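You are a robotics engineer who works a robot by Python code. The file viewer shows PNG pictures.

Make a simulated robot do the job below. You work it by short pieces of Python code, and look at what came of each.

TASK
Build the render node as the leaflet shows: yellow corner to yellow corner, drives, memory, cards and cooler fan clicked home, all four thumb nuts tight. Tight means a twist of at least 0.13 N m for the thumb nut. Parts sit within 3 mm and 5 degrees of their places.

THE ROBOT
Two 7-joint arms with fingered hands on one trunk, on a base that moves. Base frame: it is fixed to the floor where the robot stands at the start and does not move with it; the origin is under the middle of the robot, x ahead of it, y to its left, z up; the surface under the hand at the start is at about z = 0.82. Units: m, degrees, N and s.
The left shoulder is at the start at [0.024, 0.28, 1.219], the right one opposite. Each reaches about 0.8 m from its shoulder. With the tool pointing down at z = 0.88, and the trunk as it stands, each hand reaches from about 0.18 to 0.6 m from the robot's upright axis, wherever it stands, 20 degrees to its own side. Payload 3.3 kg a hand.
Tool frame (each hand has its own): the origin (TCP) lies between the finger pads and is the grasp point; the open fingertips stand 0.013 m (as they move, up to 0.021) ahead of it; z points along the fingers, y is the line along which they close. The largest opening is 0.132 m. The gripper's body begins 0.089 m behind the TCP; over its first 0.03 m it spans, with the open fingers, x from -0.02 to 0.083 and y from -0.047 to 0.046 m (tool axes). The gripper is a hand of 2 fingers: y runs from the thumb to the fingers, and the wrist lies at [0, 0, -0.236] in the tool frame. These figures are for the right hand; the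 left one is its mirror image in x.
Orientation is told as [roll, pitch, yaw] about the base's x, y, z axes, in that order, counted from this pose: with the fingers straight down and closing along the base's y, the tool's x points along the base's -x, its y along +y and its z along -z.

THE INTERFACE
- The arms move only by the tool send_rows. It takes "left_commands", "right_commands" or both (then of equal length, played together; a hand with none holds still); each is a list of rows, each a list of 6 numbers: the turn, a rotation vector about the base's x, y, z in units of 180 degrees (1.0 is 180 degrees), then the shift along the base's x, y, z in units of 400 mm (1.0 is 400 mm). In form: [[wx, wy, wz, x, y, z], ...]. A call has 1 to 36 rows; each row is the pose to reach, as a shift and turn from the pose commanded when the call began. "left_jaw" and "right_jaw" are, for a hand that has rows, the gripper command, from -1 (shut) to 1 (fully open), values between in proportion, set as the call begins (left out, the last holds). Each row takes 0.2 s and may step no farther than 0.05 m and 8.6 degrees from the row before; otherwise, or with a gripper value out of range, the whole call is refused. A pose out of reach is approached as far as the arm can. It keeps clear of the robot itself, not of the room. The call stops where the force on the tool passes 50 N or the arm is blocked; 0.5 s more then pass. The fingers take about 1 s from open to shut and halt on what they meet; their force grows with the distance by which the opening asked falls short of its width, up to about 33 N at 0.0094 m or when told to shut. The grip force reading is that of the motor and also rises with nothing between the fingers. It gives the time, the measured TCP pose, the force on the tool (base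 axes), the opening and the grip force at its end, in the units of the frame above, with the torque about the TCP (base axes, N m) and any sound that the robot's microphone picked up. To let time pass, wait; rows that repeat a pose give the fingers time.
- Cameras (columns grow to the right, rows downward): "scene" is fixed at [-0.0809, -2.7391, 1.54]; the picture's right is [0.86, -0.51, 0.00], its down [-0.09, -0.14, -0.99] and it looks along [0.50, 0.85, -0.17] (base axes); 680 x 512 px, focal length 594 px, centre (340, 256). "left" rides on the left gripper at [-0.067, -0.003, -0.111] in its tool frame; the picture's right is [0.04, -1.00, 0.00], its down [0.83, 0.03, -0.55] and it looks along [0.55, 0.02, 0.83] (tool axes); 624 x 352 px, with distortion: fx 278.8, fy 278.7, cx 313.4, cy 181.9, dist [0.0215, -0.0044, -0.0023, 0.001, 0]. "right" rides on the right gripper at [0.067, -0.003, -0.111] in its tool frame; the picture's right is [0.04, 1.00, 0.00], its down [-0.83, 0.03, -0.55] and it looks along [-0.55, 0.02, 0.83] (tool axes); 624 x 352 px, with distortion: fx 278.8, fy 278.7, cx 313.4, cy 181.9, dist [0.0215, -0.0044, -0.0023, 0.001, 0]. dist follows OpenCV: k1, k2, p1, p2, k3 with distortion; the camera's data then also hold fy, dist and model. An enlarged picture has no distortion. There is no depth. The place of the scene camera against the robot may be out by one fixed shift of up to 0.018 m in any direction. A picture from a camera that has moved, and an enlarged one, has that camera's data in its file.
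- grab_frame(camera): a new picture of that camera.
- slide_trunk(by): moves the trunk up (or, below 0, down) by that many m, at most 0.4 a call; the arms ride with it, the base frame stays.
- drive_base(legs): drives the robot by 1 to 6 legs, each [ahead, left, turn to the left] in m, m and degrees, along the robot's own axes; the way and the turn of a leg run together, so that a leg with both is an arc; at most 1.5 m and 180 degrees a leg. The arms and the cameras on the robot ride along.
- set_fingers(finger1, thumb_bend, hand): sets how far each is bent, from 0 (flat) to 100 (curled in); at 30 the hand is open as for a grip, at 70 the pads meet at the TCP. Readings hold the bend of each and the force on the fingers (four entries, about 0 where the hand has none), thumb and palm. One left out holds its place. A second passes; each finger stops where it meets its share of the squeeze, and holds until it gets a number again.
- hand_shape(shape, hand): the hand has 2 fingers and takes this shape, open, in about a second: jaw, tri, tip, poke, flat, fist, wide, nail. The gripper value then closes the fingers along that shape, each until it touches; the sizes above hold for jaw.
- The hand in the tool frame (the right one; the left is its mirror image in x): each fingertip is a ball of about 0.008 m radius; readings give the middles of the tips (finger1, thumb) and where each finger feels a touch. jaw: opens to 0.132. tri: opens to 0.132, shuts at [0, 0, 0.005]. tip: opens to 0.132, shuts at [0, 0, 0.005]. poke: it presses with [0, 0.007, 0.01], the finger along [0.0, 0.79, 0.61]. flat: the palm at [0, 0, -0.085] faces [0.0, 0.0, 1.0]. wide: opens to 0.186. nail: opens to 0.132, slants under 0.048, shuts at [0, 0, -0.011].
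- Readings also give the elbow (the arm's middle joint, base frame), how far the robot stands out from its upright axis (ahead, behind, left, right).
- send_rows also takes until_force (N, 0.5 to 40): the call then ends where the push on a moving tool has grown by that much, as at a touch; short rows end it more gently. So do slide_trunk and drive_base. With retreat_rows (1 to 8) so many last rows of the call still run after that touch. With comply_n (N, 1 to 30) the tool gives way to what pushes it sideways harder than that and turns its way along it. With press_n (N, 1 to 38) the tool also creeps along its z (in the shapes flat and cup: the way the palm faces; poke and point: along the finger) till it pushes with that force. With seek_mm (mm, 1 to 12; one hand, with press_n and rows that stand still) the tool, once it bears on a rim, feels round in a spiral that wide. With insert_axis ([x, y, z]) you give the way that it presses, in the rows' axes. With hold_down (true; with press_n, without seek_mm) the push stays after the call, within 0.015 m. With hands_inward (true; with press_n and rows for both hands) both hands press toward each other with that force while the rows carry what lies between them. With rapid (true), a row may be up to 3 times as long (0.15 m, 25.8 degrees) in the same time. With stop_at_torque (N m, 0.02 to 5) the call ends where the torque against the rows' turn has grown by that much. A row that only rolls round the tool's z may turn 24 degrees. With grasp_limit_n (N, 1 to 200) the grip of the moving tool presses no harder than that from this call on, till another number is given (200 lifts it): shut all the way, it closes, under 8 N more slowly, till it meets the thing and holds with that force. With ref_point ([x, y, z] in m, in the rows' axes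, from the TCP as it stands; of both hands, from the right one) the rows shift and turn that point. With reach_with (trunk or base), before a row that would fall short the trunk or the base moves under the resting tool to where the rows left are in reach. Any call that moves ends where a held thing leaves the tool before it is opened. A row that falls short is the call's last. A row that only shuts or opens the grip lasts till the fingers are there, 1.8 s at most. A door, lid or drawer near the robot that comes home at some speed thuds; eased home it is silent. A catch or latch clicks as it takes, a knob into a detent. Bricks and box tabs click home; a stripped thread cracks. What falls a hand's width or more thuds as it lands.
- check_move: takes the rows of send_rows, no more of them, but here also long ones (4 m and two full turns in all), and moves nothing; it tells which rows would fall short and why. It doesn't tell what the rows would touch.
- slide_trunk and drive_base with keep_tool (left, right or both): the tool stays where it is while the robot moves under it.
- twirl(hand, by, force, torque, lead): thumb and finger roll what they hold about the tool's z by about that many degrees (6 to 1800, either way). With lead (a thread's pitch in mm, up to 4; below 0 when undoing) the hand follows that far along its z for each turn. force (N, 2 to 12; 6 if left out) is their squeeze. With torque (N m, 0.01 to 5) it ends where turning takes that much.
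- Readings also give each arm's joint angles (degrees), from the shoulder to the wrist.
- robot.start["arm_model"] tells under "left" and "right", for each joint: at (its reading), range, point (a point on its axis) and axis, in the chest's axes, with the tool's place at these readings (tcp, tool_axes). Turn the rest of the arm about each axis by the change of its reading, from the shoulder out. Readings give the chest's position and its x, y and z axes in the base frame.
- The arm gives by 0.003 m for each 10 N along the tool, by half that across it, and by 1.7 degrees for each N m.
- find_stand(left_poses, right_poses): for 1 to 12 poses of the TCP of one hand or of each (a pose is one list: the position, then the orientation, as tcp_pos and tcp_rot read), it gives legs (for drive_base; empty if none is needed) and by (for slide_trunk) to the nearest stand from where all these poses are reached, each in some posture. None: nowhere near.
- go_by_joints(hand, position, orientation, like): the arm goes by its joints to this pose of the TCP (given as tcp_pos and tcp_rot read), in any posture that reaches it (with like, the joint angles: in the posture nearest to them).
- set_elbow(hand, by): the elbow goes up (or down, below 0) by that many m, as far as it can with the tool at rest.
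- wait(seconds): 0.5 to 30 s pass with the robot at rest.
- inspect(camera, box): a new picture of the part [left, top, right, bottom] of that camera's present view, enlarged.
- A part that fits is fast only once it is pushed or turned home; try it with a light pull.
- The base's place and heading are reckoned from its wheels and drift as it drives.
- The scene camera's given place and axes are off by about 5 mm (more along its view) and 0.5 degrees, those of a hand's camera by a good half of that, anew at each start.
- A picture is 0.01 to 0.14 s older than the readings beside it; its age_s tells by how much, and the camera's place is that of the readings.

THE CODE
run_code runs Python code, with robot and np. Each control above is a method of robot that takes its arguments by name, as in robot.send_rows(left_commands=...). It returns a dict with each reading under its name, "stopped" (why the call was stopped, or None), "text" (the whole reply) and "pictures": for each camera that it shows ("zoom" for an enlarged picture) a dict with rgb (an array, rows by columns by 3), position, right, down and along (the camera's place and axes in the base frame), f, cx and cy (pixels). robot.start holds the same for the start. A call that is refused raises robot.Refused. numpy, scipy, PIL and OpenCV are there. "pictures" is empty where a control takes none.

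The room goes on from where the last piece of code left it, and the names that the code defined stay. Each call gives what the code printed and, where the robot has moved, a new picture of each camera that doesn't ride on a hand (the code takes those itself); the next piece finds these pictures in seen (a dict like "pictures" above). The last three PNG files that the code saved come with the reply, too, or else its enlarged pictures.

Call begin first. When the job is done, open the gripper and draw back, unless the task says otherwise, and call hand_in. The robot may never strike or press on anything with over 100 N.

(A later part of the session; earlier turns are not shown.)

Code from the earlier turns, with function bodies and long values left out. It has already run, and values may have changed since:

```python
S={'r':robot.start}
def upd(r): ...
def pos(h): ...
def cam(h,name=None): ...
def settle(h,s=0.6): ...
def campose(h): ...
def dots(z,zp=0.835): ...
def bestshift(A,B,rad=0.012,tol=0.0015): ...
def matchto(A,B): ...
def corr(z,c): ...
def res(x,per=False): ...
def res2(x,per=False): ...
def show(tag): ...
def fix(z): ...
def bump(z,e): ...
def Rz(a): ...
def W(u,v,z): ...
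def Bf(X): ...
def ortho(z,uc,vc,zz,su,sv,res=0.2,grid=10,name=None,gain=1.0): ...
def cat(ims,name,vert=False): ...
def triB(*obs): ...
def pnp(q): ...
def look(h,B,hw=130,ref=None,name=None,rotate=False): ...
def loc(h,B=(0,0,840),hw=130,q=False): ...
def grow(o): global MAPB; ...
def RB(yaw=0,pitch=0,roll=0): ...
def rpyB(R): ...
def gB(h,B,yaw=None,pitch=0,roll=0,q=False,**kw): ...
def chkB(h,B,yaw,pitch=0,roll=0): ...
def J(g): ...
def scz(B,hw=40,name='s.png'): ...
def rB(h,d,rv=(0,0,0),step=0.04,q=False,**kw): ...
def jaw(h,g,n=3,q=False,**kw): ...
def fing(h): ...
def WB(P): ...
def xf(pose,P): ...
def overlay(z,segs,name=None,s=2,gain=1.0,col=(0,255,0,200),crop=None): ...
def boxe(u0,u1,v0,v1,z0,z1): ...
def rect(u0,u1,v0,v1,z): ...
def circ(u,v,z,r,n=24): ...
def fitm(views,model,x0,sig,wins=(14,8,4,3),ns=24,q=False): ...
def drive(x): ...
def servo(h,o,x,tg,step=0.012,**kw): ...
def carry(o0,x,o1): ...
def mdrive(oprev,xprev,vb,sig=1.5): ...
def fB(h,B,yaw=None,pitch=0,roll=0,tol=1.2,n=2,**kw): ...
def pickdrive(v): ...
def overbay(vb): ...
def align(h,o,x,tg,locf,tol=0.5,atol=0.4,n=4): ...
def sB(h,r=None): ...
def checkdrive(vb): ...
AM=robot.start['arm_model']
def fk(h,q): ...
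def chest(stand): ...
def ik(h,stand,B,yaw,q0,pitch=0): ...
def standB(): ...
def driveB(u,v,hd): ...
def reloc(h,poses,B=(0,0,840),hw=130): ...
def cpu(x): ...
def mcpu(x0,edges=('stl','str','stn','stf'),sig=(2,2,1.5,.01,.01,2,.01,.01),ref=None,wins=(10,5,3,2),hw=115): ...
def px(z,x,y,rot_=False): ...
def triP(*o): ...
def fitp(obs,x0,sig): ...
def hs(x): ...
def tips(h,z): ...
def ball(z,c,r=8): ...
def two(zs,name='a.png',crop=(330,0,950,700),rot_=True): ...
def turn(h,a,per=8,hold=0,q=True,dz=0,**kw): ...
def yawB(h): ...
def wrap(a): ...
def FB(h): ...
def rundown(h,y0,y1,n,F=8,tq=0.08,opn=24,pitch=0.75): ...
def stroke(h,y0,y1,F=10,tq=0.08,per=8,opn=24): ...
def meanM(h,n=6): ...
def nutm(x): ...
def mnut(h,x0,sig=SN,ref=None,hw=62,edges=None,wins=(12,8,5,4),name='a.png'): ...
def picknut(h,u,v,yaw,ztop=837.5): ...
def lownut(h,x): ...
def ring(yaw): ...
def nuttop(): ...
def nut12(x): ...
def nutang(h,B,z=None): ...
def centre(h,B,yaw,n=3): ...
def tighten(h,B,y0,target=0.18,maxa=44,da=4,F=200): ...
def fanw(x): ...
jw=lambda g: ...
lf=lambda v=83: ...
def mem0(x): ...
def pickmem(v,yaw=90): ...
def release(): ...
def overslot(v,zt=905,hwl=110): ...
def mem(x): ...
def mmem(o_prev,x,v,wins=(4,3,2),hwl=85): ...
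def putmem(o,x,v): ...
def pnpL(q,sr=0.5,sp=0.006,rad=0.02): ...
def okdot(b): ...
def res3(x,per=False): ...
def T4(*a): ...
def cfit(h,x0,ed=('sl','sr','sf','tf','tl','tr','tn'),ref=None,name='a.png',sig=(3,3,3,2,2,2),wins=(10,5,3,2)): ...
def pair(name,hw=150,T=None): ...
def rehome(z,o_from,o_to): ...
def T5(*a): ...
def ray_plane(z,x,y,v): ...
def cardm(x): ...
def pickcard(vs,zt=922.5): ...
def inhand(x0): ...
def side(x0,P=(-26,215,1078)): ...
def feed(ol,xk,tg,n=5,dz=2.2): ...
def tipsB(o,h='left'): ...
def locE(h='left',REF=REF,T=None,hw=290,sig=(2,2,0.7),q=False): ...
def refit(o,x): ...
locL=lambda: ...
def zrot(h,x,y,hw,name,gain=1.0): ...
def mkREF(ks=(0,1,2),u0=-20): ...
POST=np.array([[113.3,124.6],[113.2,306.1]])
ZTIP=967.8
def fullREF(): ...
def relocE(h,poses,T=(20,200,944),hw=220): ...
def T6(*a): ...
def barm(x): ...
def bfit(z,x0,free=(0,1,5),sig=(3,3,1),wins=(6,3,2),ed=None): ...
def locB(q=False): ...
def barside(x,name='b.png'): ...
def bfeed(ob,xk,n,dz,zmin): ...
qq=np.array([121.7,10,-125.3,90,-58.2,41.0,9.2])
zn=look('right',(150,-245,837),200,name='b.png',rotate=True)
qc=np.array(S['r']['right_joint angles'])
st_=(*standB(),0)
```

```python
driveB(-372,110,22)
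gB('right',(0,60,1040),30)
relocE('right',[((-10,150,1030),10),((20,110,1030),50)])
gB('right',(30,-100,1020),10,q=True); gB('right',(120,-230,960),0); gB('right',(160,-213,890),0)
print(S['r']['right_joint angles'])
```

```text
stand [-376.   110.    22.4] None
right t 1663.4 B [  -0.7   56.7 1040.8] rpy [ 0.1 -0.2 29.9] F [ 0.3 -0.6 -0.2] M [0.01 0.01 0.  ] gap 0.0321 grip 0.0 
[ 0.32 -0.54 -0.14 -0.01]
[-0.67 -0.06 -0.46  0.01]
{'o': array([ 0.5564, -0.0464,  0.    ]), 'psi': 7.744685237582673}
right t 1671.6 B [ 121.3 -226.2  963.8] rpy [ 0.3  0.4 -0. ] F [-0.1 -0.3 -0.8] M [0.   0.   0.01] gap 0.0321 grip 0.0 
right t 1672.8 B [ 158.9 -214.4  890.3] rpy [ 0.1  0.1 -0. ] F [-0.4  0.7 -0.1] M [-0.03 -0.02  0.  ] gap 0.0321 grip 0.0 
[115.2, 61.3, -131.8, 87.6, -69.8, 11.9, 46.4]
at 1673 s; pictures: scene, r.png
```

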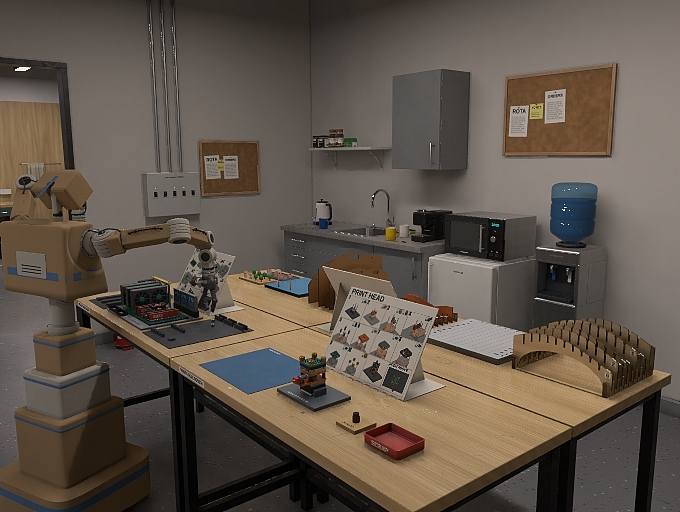

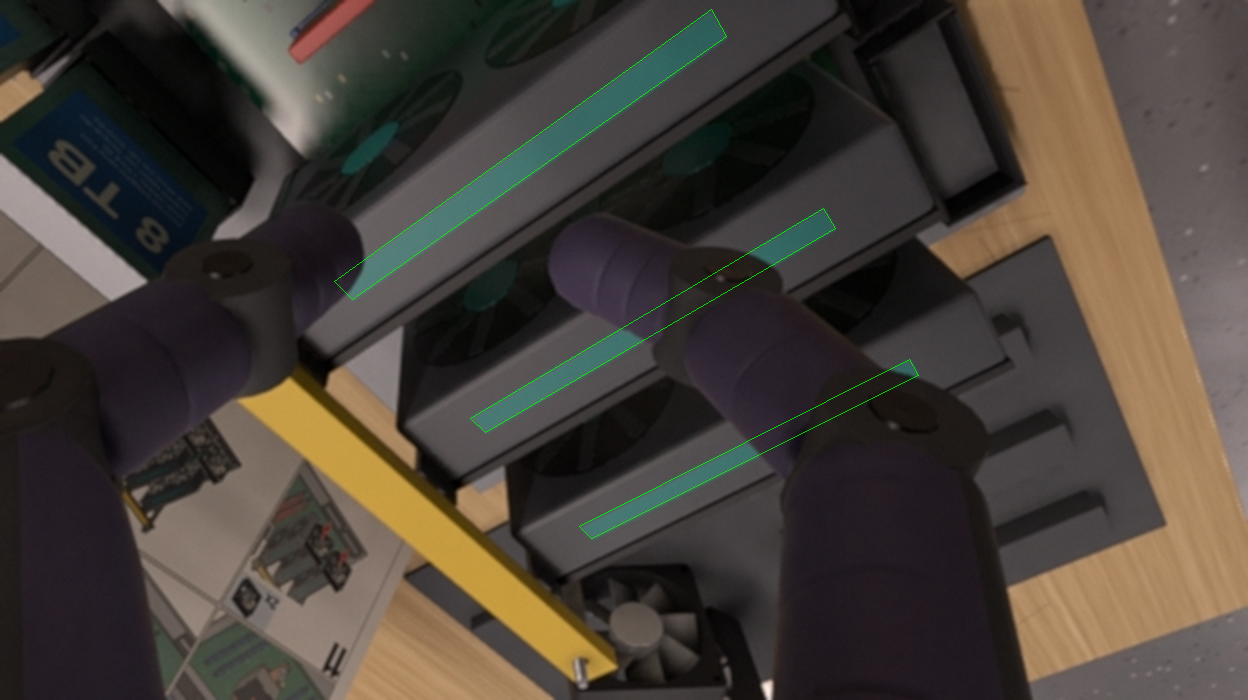

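```python
on,xn=picknut('right',170,-213,0)
```

```text
right t 1675.0 B [ 171.4 -213.7  861.1] rpy [0.1 0.1 0.1] F [-0.5 -0.1  0.2] M [-0.02  0.02  0.02] gap 0.0321 grip 0.1 
nut [ 171.22 -214.56  837.5     0.      0.     -0.      8.08] tcp [ 171.15 -214.04  861.37]
nut [ 170.42 -214.    837.5     0.      0.     -0.      8.08] tcp [ 171.25 -215.58  841.87]
right t 1679.2 B [ 170.8 -212.8  838.6] rpy [0.1 0.  0.1] F [-0.3  0.  -0.3] M [-0.03  0.01  0.  ] gap 0.0321 grip 0.1 
nut [ 170.82 -213.63  837.5     0.      0.     -0.      8.12] tcp [ 170.24 -212.85  838.71]
{'right_finger_gap': 0.0321, 'right_bend': [61.0, 60.0], 'right_finger forces': [0.1, 0.0, 0.0, 0.0, 0.1, 0.0], 'right_fingertips': [[-0.0001, 0.0233, 0.0046], [-0.0003, -0.0235, 0.0047]], 'right_touch': [[0.0, 0.0669, -0.0068], [0.0004, -0.0677, -0.0055]]}
at 1680 s; pictures: scene, a.png
```

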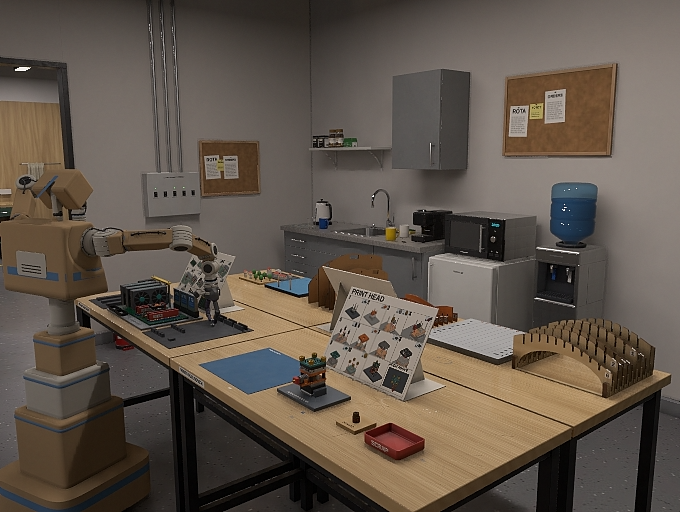

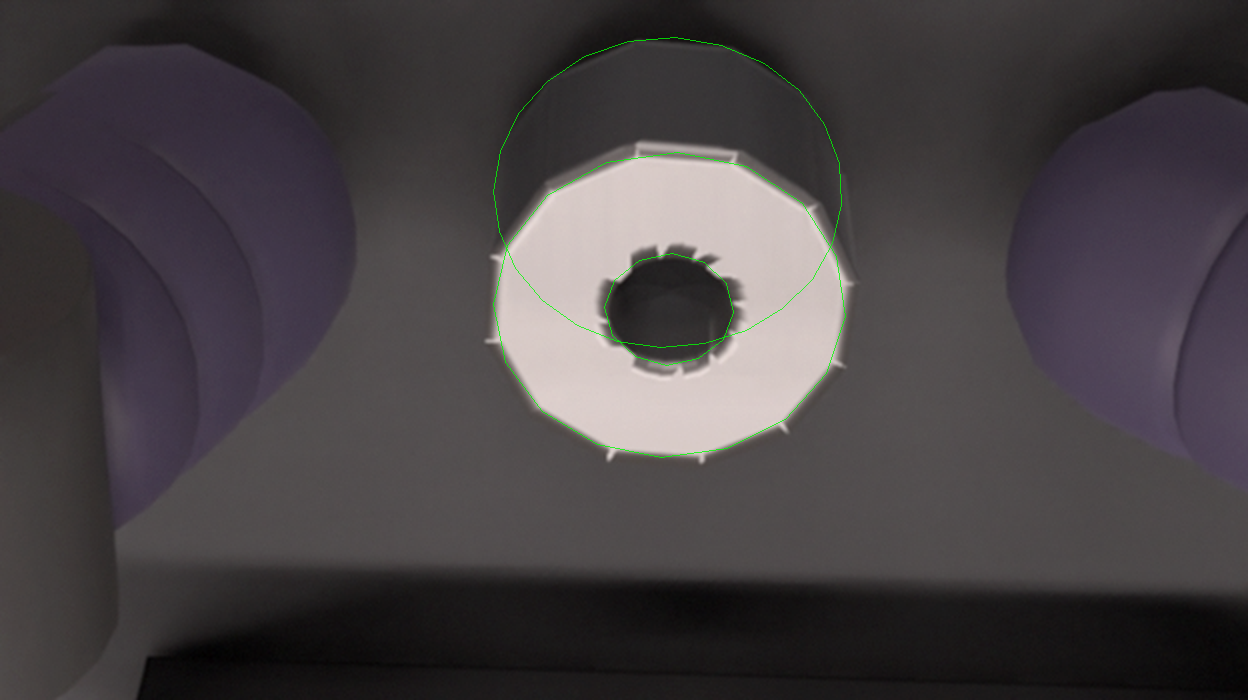

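```python
rB('right',(0.5,-0.5,0.2),q=True); jaw('right',0,4,grasp_limit_n=6); settle('right')
on,xn=mnut('right',xn,edges=ring(0),wins=(20,12,6,4),name='b.png')
rB('right',(0,0,25),step=0.006,q=True); gB('right',(150,-213,990),0,step=0.03,q=True); gB('right',(90,-100,1010),0,step=0.03,q=True); gB('right',(110,124.6,1000),10,step=0.03); settle('right')
o1=look('right',(110,124,1000),62); x1=np.r_[carry(on,xn,o1)[:3],0,0,0,8.15]; print(x1.round(2))
on1,xn1=mnut('right',x1,edges=ring(10),wins=(20,12,6,4))
p=cam('right','c.png'); print(S['r']['right_joint angles'])
```

```text
right t 1682.2 B [ 171.7 -213.2  838.4] rpy [0.1 0.1 0.2] F [ 0.4 -0.6 -1. ] M [-0.05  0.02  0.01] gap 0.0143 grip 6.2 
nut [ 171.43 -211.74  837.5     0.      0.      0.      8.47] tcp [ 171.43 -213.13  839.32]
right t 1690.2 B [ 110.6  122.6 1000.6] rpy [0.2 0.1 9.6] F [ 0.5 -1.1 -0.5] M [ 0.01 -0.03 -0.01] gap 0.0143 grip 6.1 
[110.72 123.92 999.26   0.     0.     0.     8.15]
nut [111.51 123.68 999.26  -0.     0.     0.     8.13] tcp [ 110.96  122.53 1001.08]
[119.6, 9.9, -120.9, 78.3, -70.3, 32.5, 79.1]
at 1691 s; pictures: scene, b.png, a.png, c.png
```

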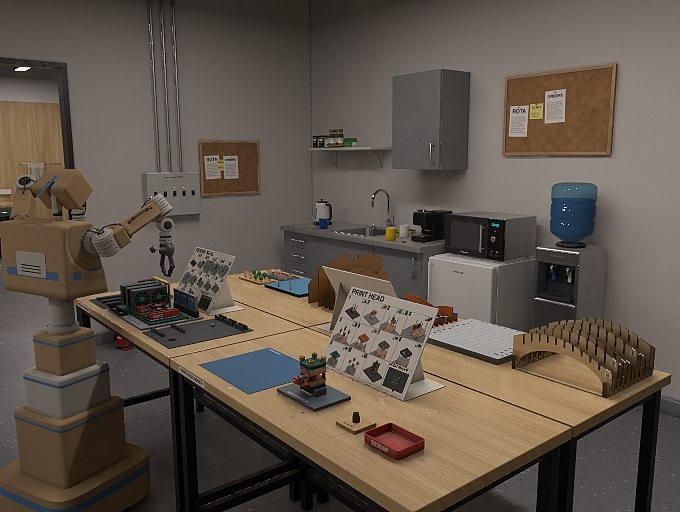

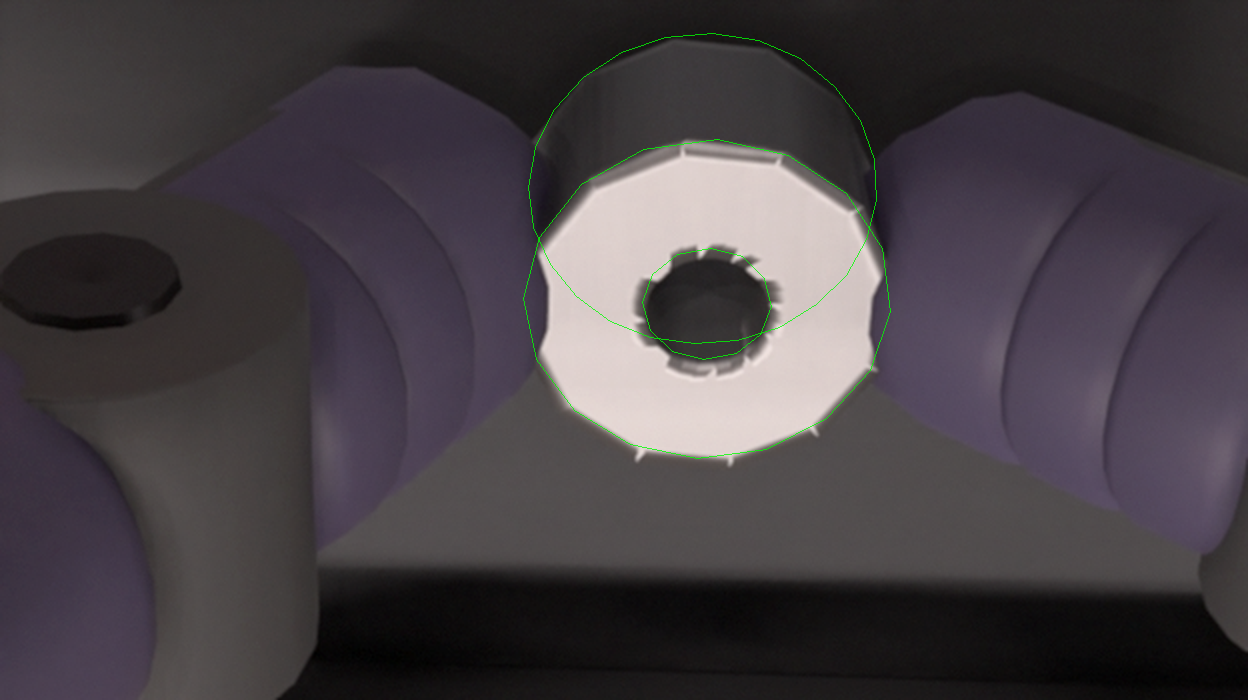

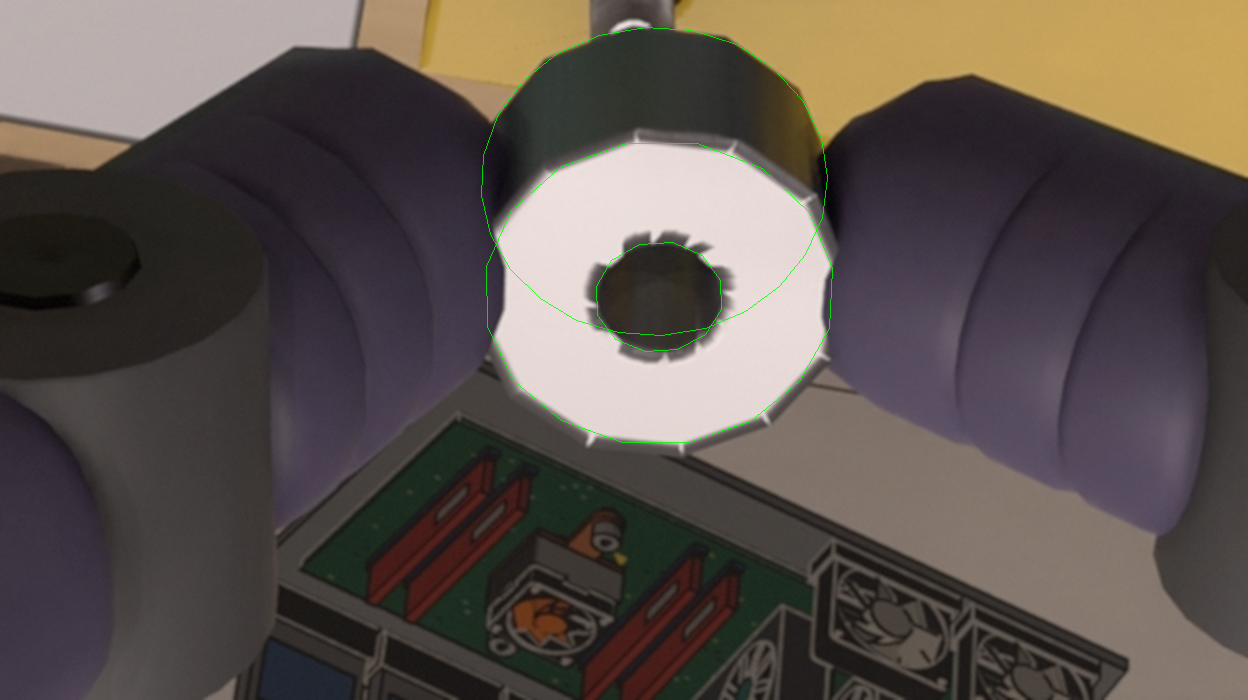

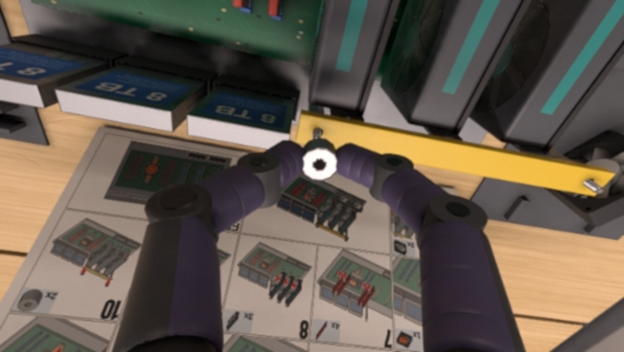

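```python
gB('left',(0,360,1060),130,10,q=True); gB('left',(50,270,1000),112,32); settle('left')
def locR(q=False,ks=(0,1,2)):
    return locE('right',mkREF(ks,25),T=Bf(pos('right'))+[-25,50,-30],hw=260,q=q)
def sideN(p,x,name='b.png',hw=28):
    z=look('left',(*p,972),hw); segs=[circ(*p,ZTIP,1.7),circ(*p,958.2,2.5),xf(x,circ(0,0,0,8.2)),xf(x,circ(0,0,-12,8.6))]
    overlay(z,segs,s=2,gain=1.3,col=(0,255,0,130)).rotate(180).save(name); return z
oR=locR(); xk=np.r_[carry(on1,xn1,oR)[:6],8.15]; print(xk.round(2))
overlay(oR,list(mkREF((0,1,2),25).values())+[circ(*p,ZTIP,1.7) for p in POST]+[barm([113.2,215.5,958.2,0,0,0.1])[k] for k in 'nfrl'],'a.png')
zl=sideN(POST[0],xk,hw=45)
```

```text
left t 1694.2 B [  52.3  270.7 1003.6] rpy [  0.2  32.5 112.4] F [-0.1  0.2  0.8] M [-0.01 -0.02  0.03] gap 0.1315 grip 0.1 
locE [-0.68  0.84  1.04] [ 111.11  123.13 1001.81] [0.4  0.08 9.52]
[ 111.67  124.28 1000.      0.17   -0.06   -0.05    8.15]
at 1695 s; pictures: scene, a.png, b.png
```

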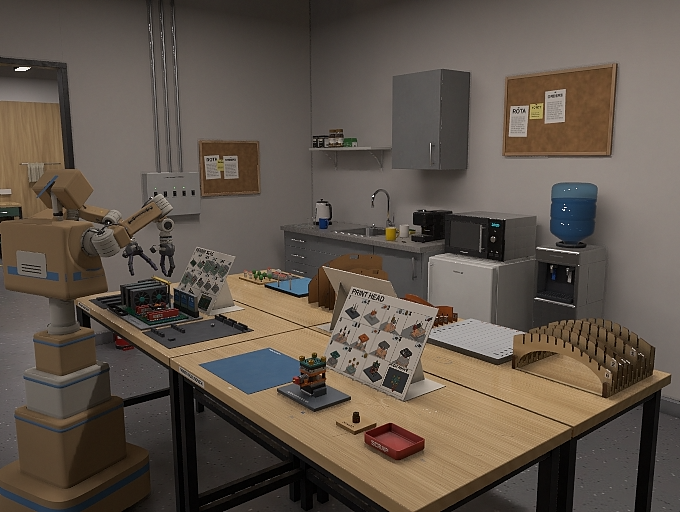

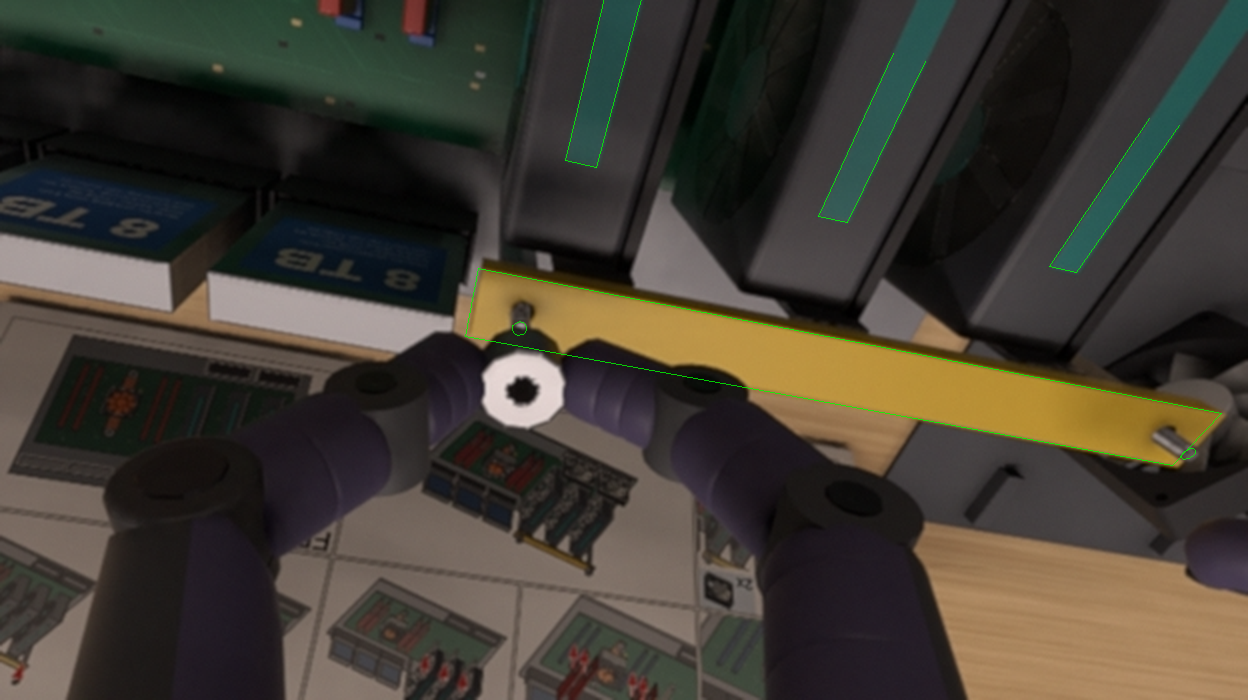

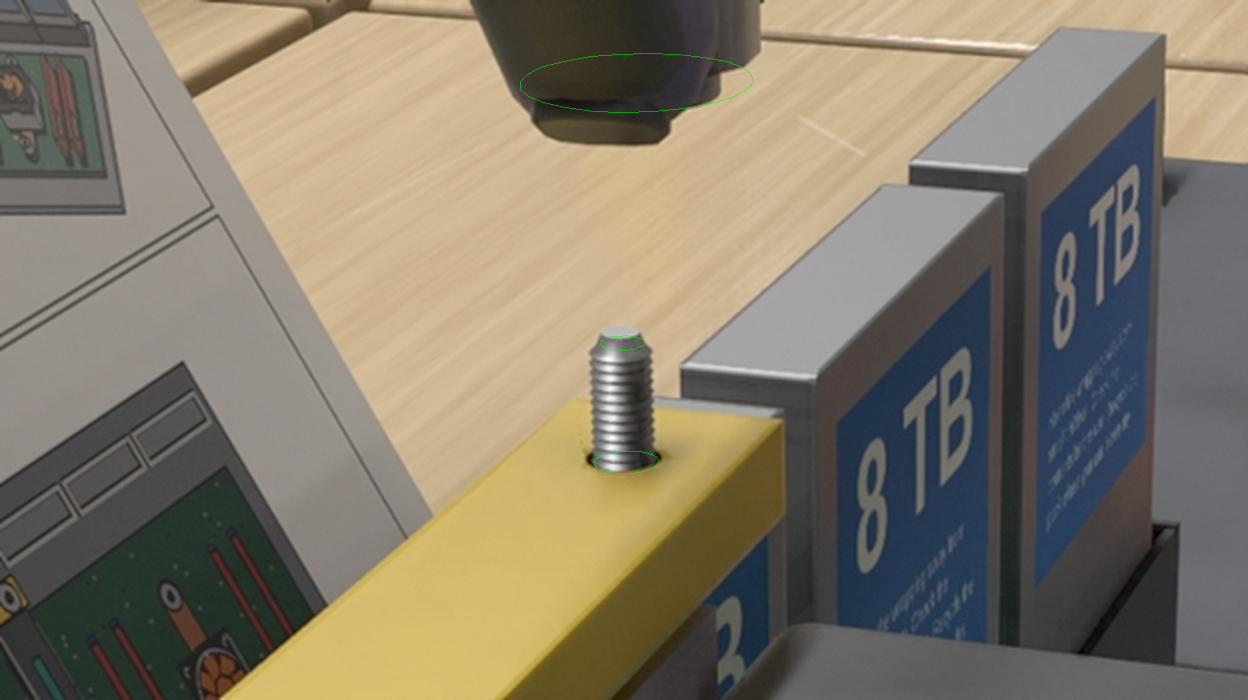

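```python
gB('right',(113.3,124.6,995),100,astep=8); settle('right')
oR2=locR(); xk=np.r_[carry(oR,xk,oR2)[:3],0,0,0,8.15]; oR=oR2
_,xk=mnut('right',xk,ref=oR,edges=ring(100),wins=(20,12,6,4),name='c.png')
def nalign(o,x,tg,n=5,tol=0.4):
    for i in range(n):
        e=np.array(tg)-x[:3]
        if i and np.abs(e[:2]).max()<tol and abs(e[2])<1.2: break
        r=rB('right',e*(0.85 if i else 1),step=0.004,q=True); settle('right'); o2=locR(True); x=np.r_[carry(o,x,o2)[:3],0,0,0,x[6]]; o=o2; print(x[:3].round(2),r['stopped'])
    return o,x
oR,xk=nalign(oR,xk,[*POST[0],968.5+13+2.5])
zl=sideN(POST[0],xk,hw=45)
overlay(oR,list(mkREF((0,1,2),25).values())+[circ(*p,ZTIP,1.7) for p in POST]+[barm([113.2,215.5,958.2,0,0,0.1])[k] for k in 'nfrl'],'a.png')
```

```text
right t 1698.2 B [111.2 125.1 997.7] rpy [ -0.2  -0.1 100.1] F [-0.1  0.2 -0.6] M [ 0.03 -0.   -0.01] gap 0.0144 grip 6.3 
locE [-0.78  0.77  0.39] [110.68 126.92 997.36] [ -0.2   -0.07 100.03]
nut [109.47 127.57 995.55   0.    -0.    -0.     8.74] tcp [110.68 126.92 997.36]
[112.7  125.8  983.95] None
[113.05 124.24 983.55] None
at 1702 s; pictures: scene, c.png, b.png, a.png
```

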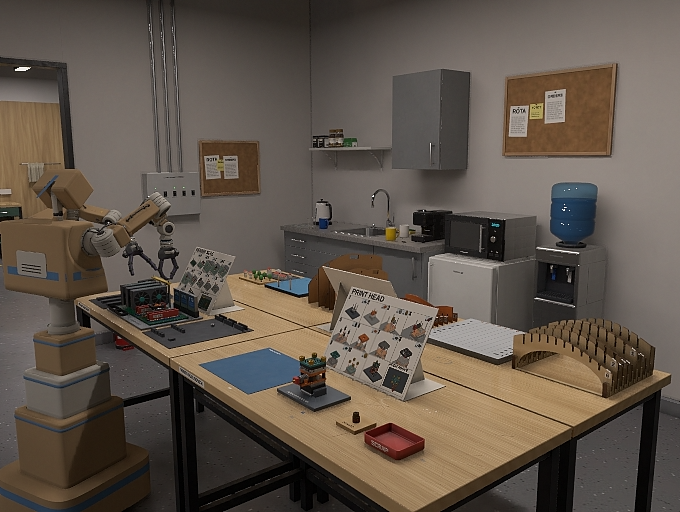

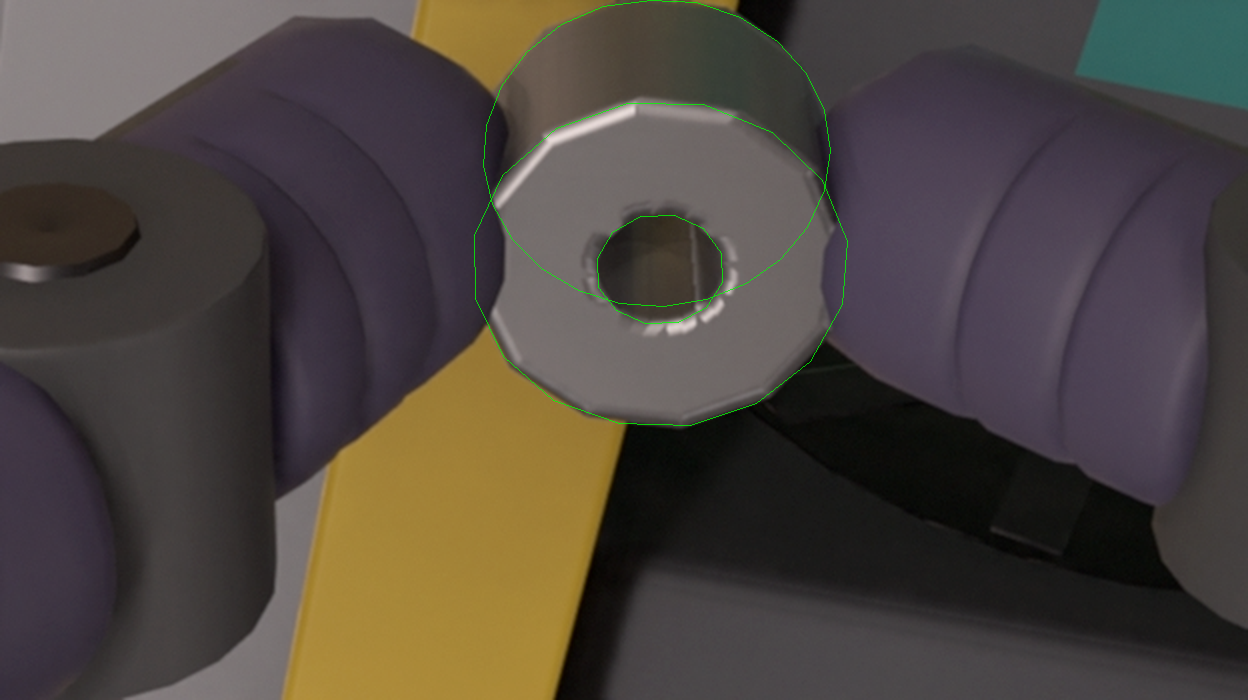

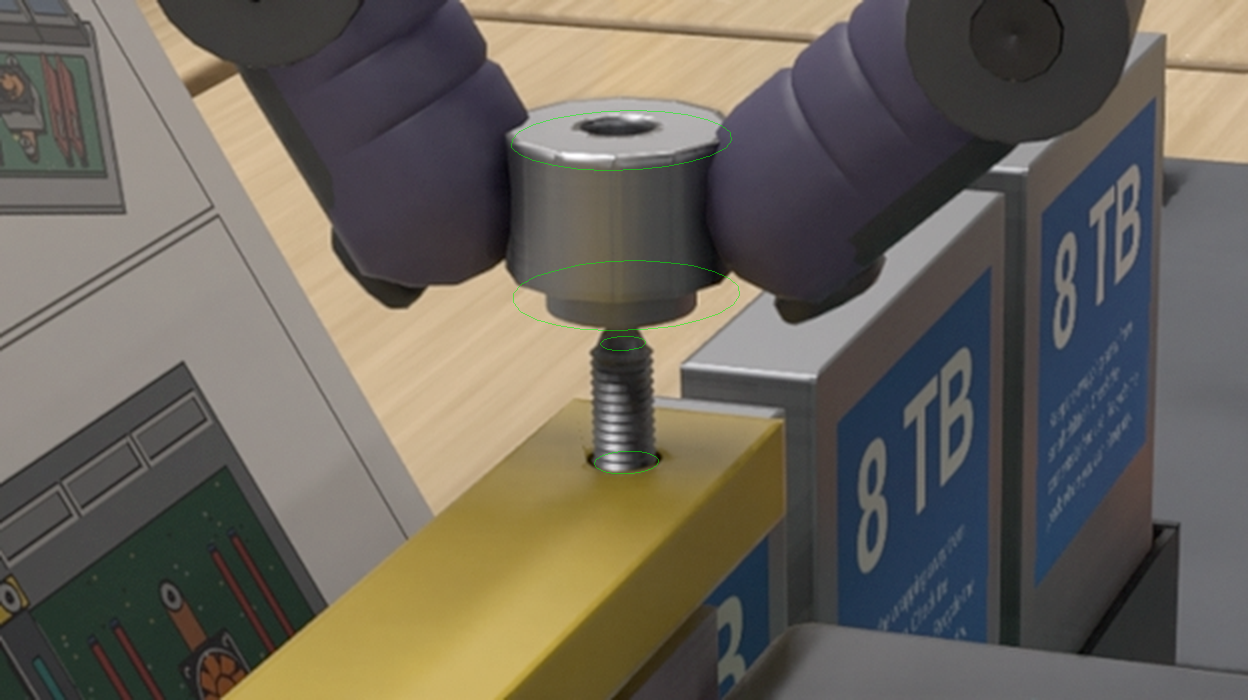

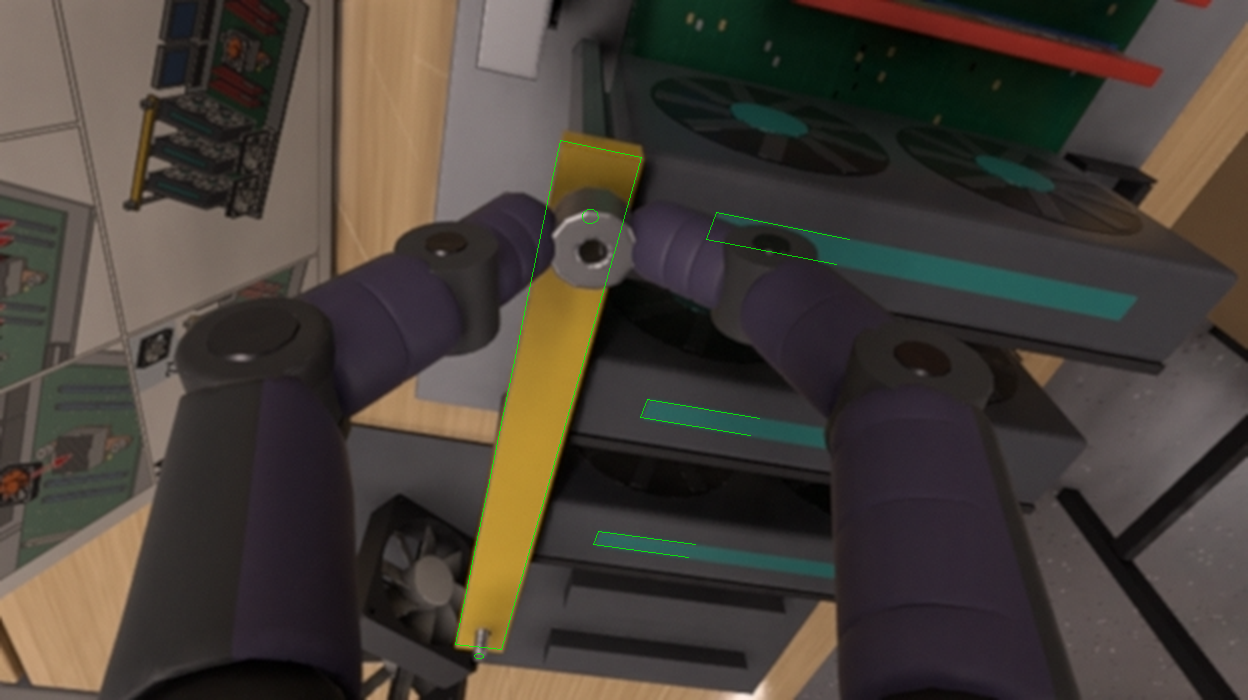

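```python
r=rB('right',(0,0.3,-4),step=0.001,until_force=2.5); settle('right')
o2=locR(True); xk=np.r_[carry(oR,xk,o2)[:3],0,0,0,8.15]; oR=o2; print(xk.round(2))
if not r['stopped']:
    e=np.clip(POST[0]-xk[:2],-.7,.7)*0.8
    r=rB('right',(e[0],e[1],-8),step=0.001,until_force=2.5); r=settle('right'); print(r['right_mean force'])
    o2=locR(True); xk=np.r_[carry(oR,xk,o2)[:3],0,0,0,8.15]; oR=o2; print(xk.round(2))
zl=sideN(POST[0],xk,hw=45)
```

```text
right t 1703.5 B [116.1 122.4 981.5] rpy [ -0.2  -0.1 100.1] F [0.6 0.3 1.3] M [ 0.03 -0.03  0.02] gap 0.0149 grip 5.9 ['stopped in row 5 ( (touch)']
[113.81 124.35 980.45   0.     0.     0.     8.15]
at 1704 s; pictures: scene, b.png
```

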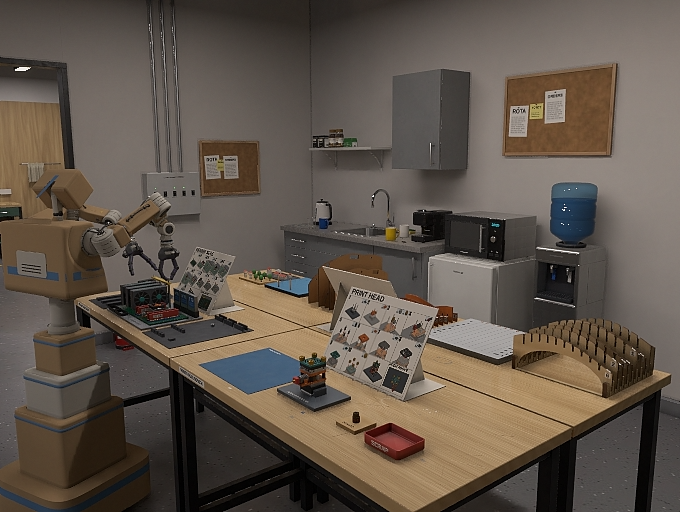

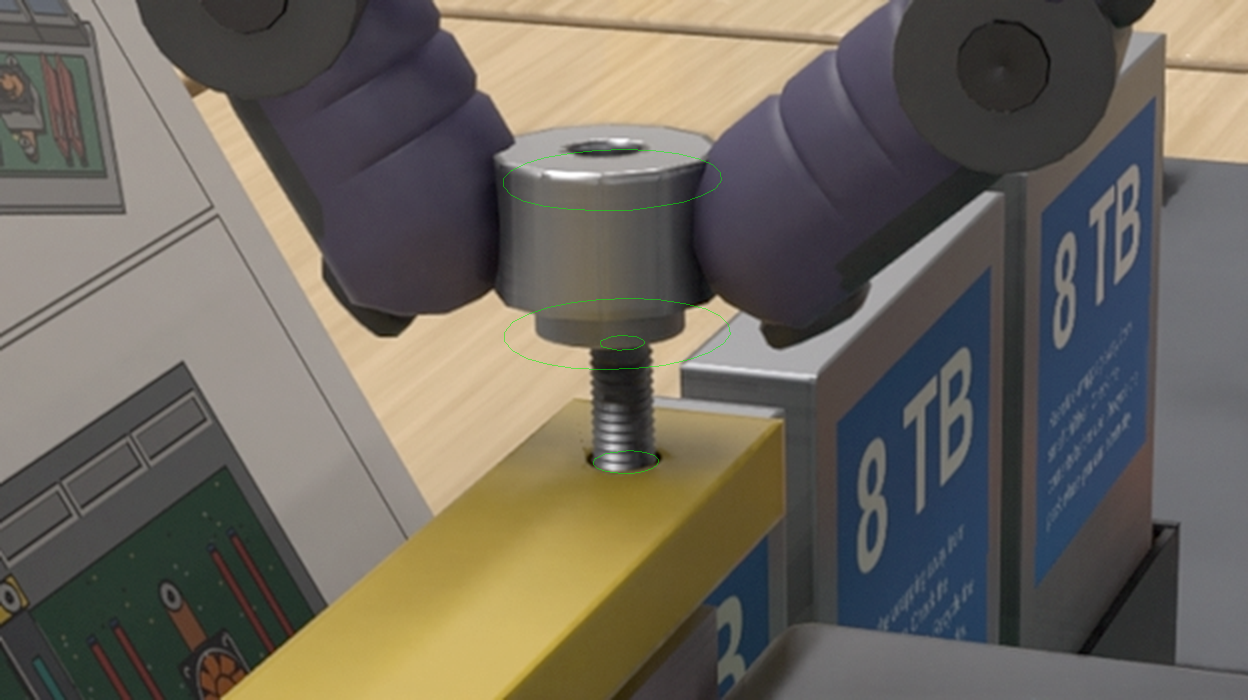

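```python
r=rB('right',(-0.8,0.1,0.6)); settle('right')
o2=locR(True); xk=np.r_[carry(oR,xk,o2)[:3],0,0,0,8.15]; oR=o2; print(xk.round(2))
_,xk=mnut('right',xk,ref=oR,edges=ring(100),wins=(12,6,4),name='c.png')
zl=sideN(POST[0],xk,hw=45)
```

```text
right t 1704.8 B [115.5 121.5 982.4] rpy [ -0.2  -0.1 100.1] F [-0.2  0.1 -0.8] M [ 0.01 -0.01  0.01] gap 0.0149 grip 6.1 
[113.13 124.2  980.86   0.     0.     0.     8.15]
nut [113.17 124.27 980.86   0.     0.    -0.     8.69] tcp [114.34 123.56 982.68]
at 1705 s; pictures: scene, c.png, b.png
```

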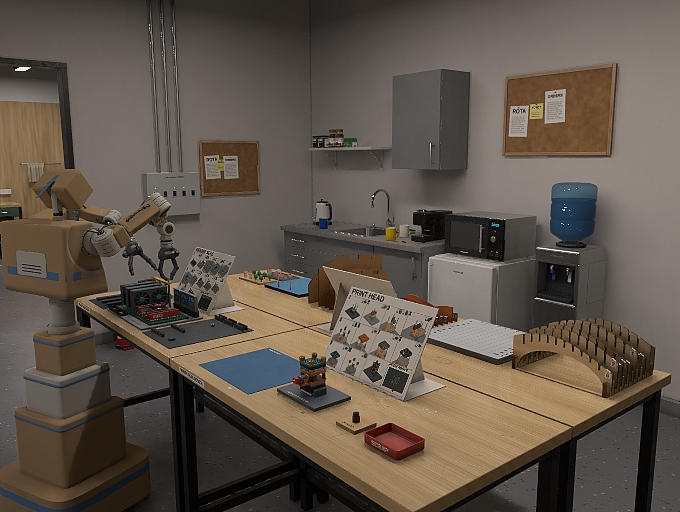

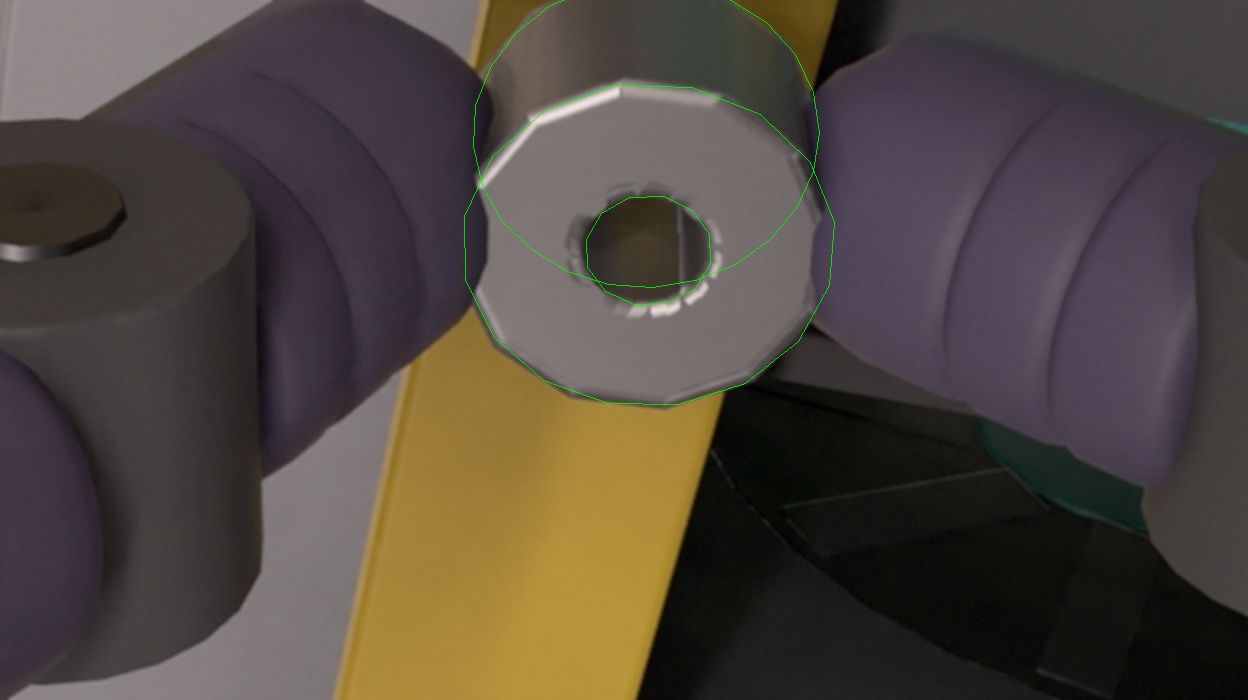

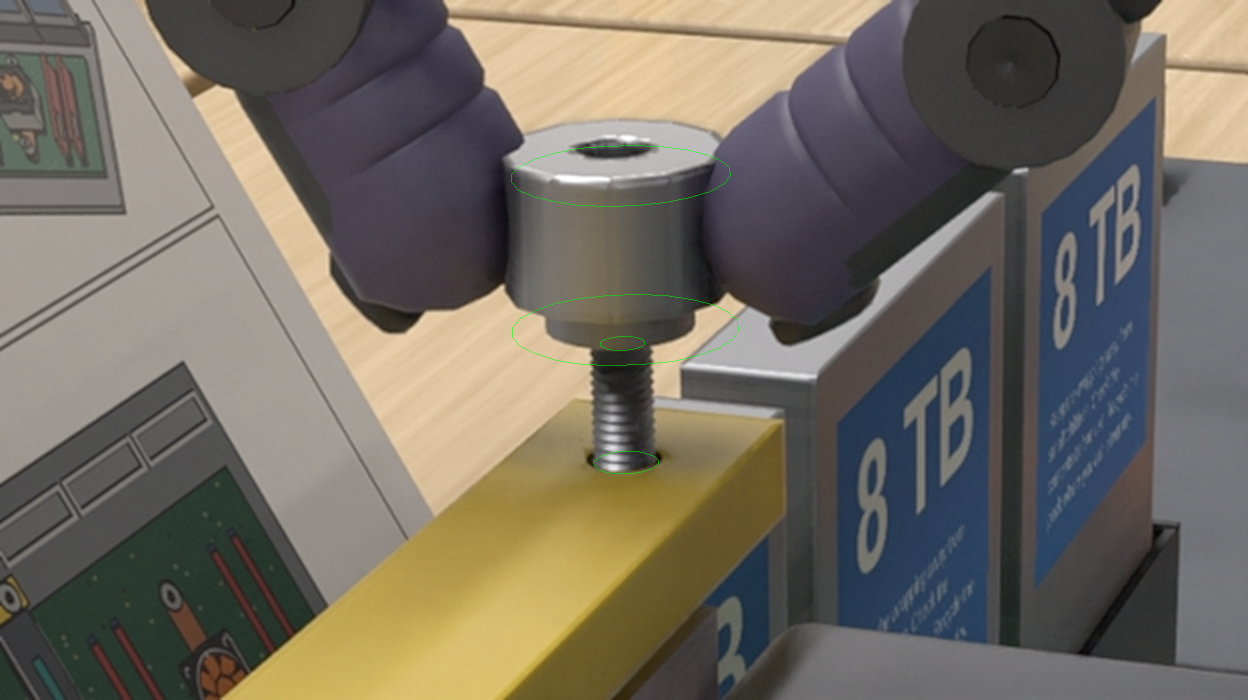

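```python
r=rB('right',(-0.1,0.9,0)); settle('right')
o2=locR(True); xk=np.r_[carry(oR,xk,o2)[:3],0,0,0,8.15]; oR=o2; print(xk.round(2))
r=rB('right',(0,0,-3),step=0.0007,until_force=2.5); r=settle('right'); print(r['right_mean force'])
o2=locR(True); xk=np.r_[carry(oR,xk,o2)[:3],0,0,0,8.15]; oR=o2; print(xk.round(2))
zl=sideN(POST[0],xk,hw=45)
```

```text
right t 1705.9 B [113.1 123.4 982.2] rpy [ -0.2  -0.1 100.1] F [ 0.2  0.9 -0.1] M [ 0.02  0.01 -0.02] gap 0.0149 grip 5.7 
[112.6  124.92 981.77   0.     0.     0.     8.15]
right t 1708.0 B [113.5 123.7 980.8] rpy [ -0.2  -0.1 100.1] F [ 0.8  0.8 -0.4] M [-0.04 -0.   -0.03] gap 0.0149 grip 6.1 
[0.26, 0.26, -0.34]
[112.56 125.01 978.15   0.     0.     0.     8.15]
at 1709 s; pictures: scene, b.png
```

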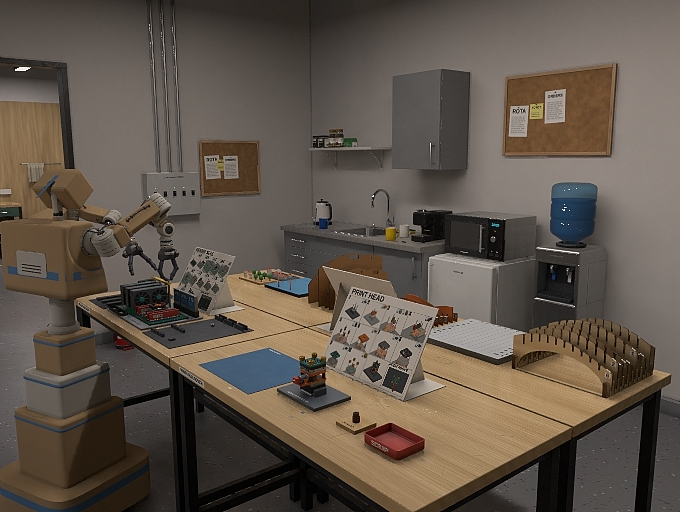

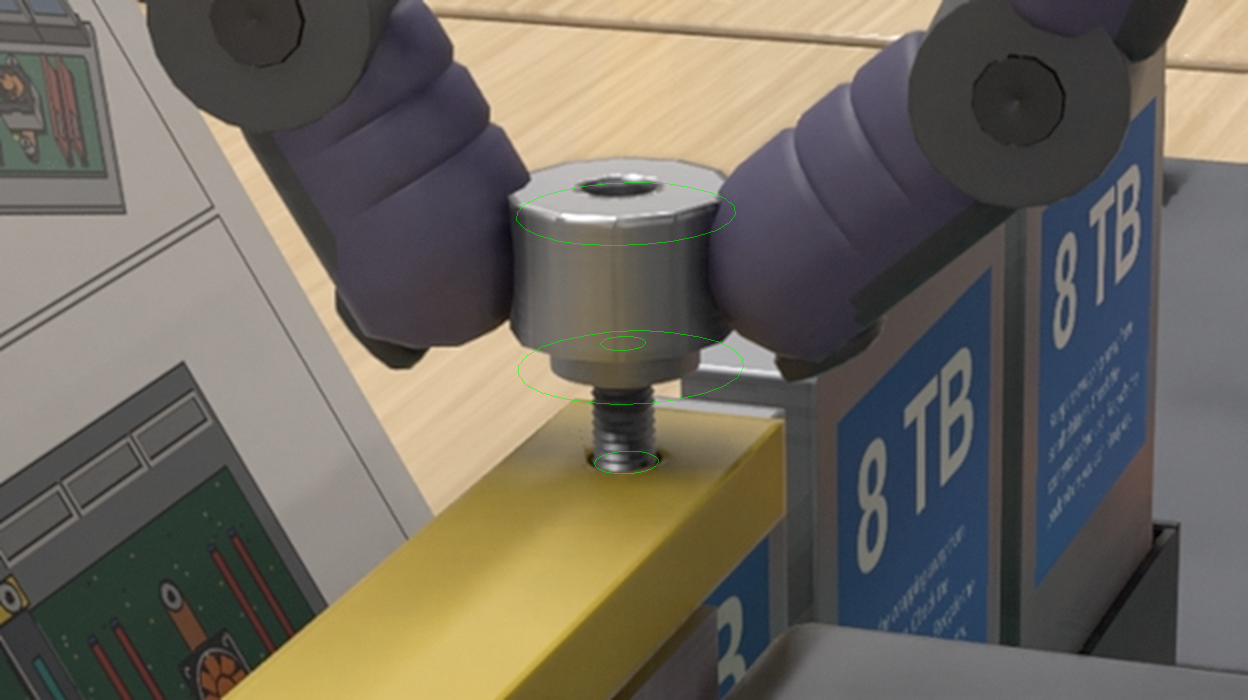

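```python
r=rB('right',(0.2,0,-8),step=0.0008,until_force=3); r=settle('right'); print(r['right_mean force'])
o2=locR(True); xk=np.r_[carry(oR,xk,o2)[:3],0,0,0,8.15]; oR=o2; print(xk.round(2))
zl=sideN(POST[0],xk,hw=45)
```

```text
right t 1710.9 B [114.2 123.  976. ] rpy [ -0.2  -0.1 100.1] F [1.  2.3 0.7] M [ 0.01 -0.01  0.05] gap 0.0149 grip 6.4 ['stopped in row 9 ( (touch)']
[0.63, 2.7, 1.09]
[113.1  125.64 973.52   0.     0.     0.     8.15]
at 1711 s; pictures: scene, b.png
```

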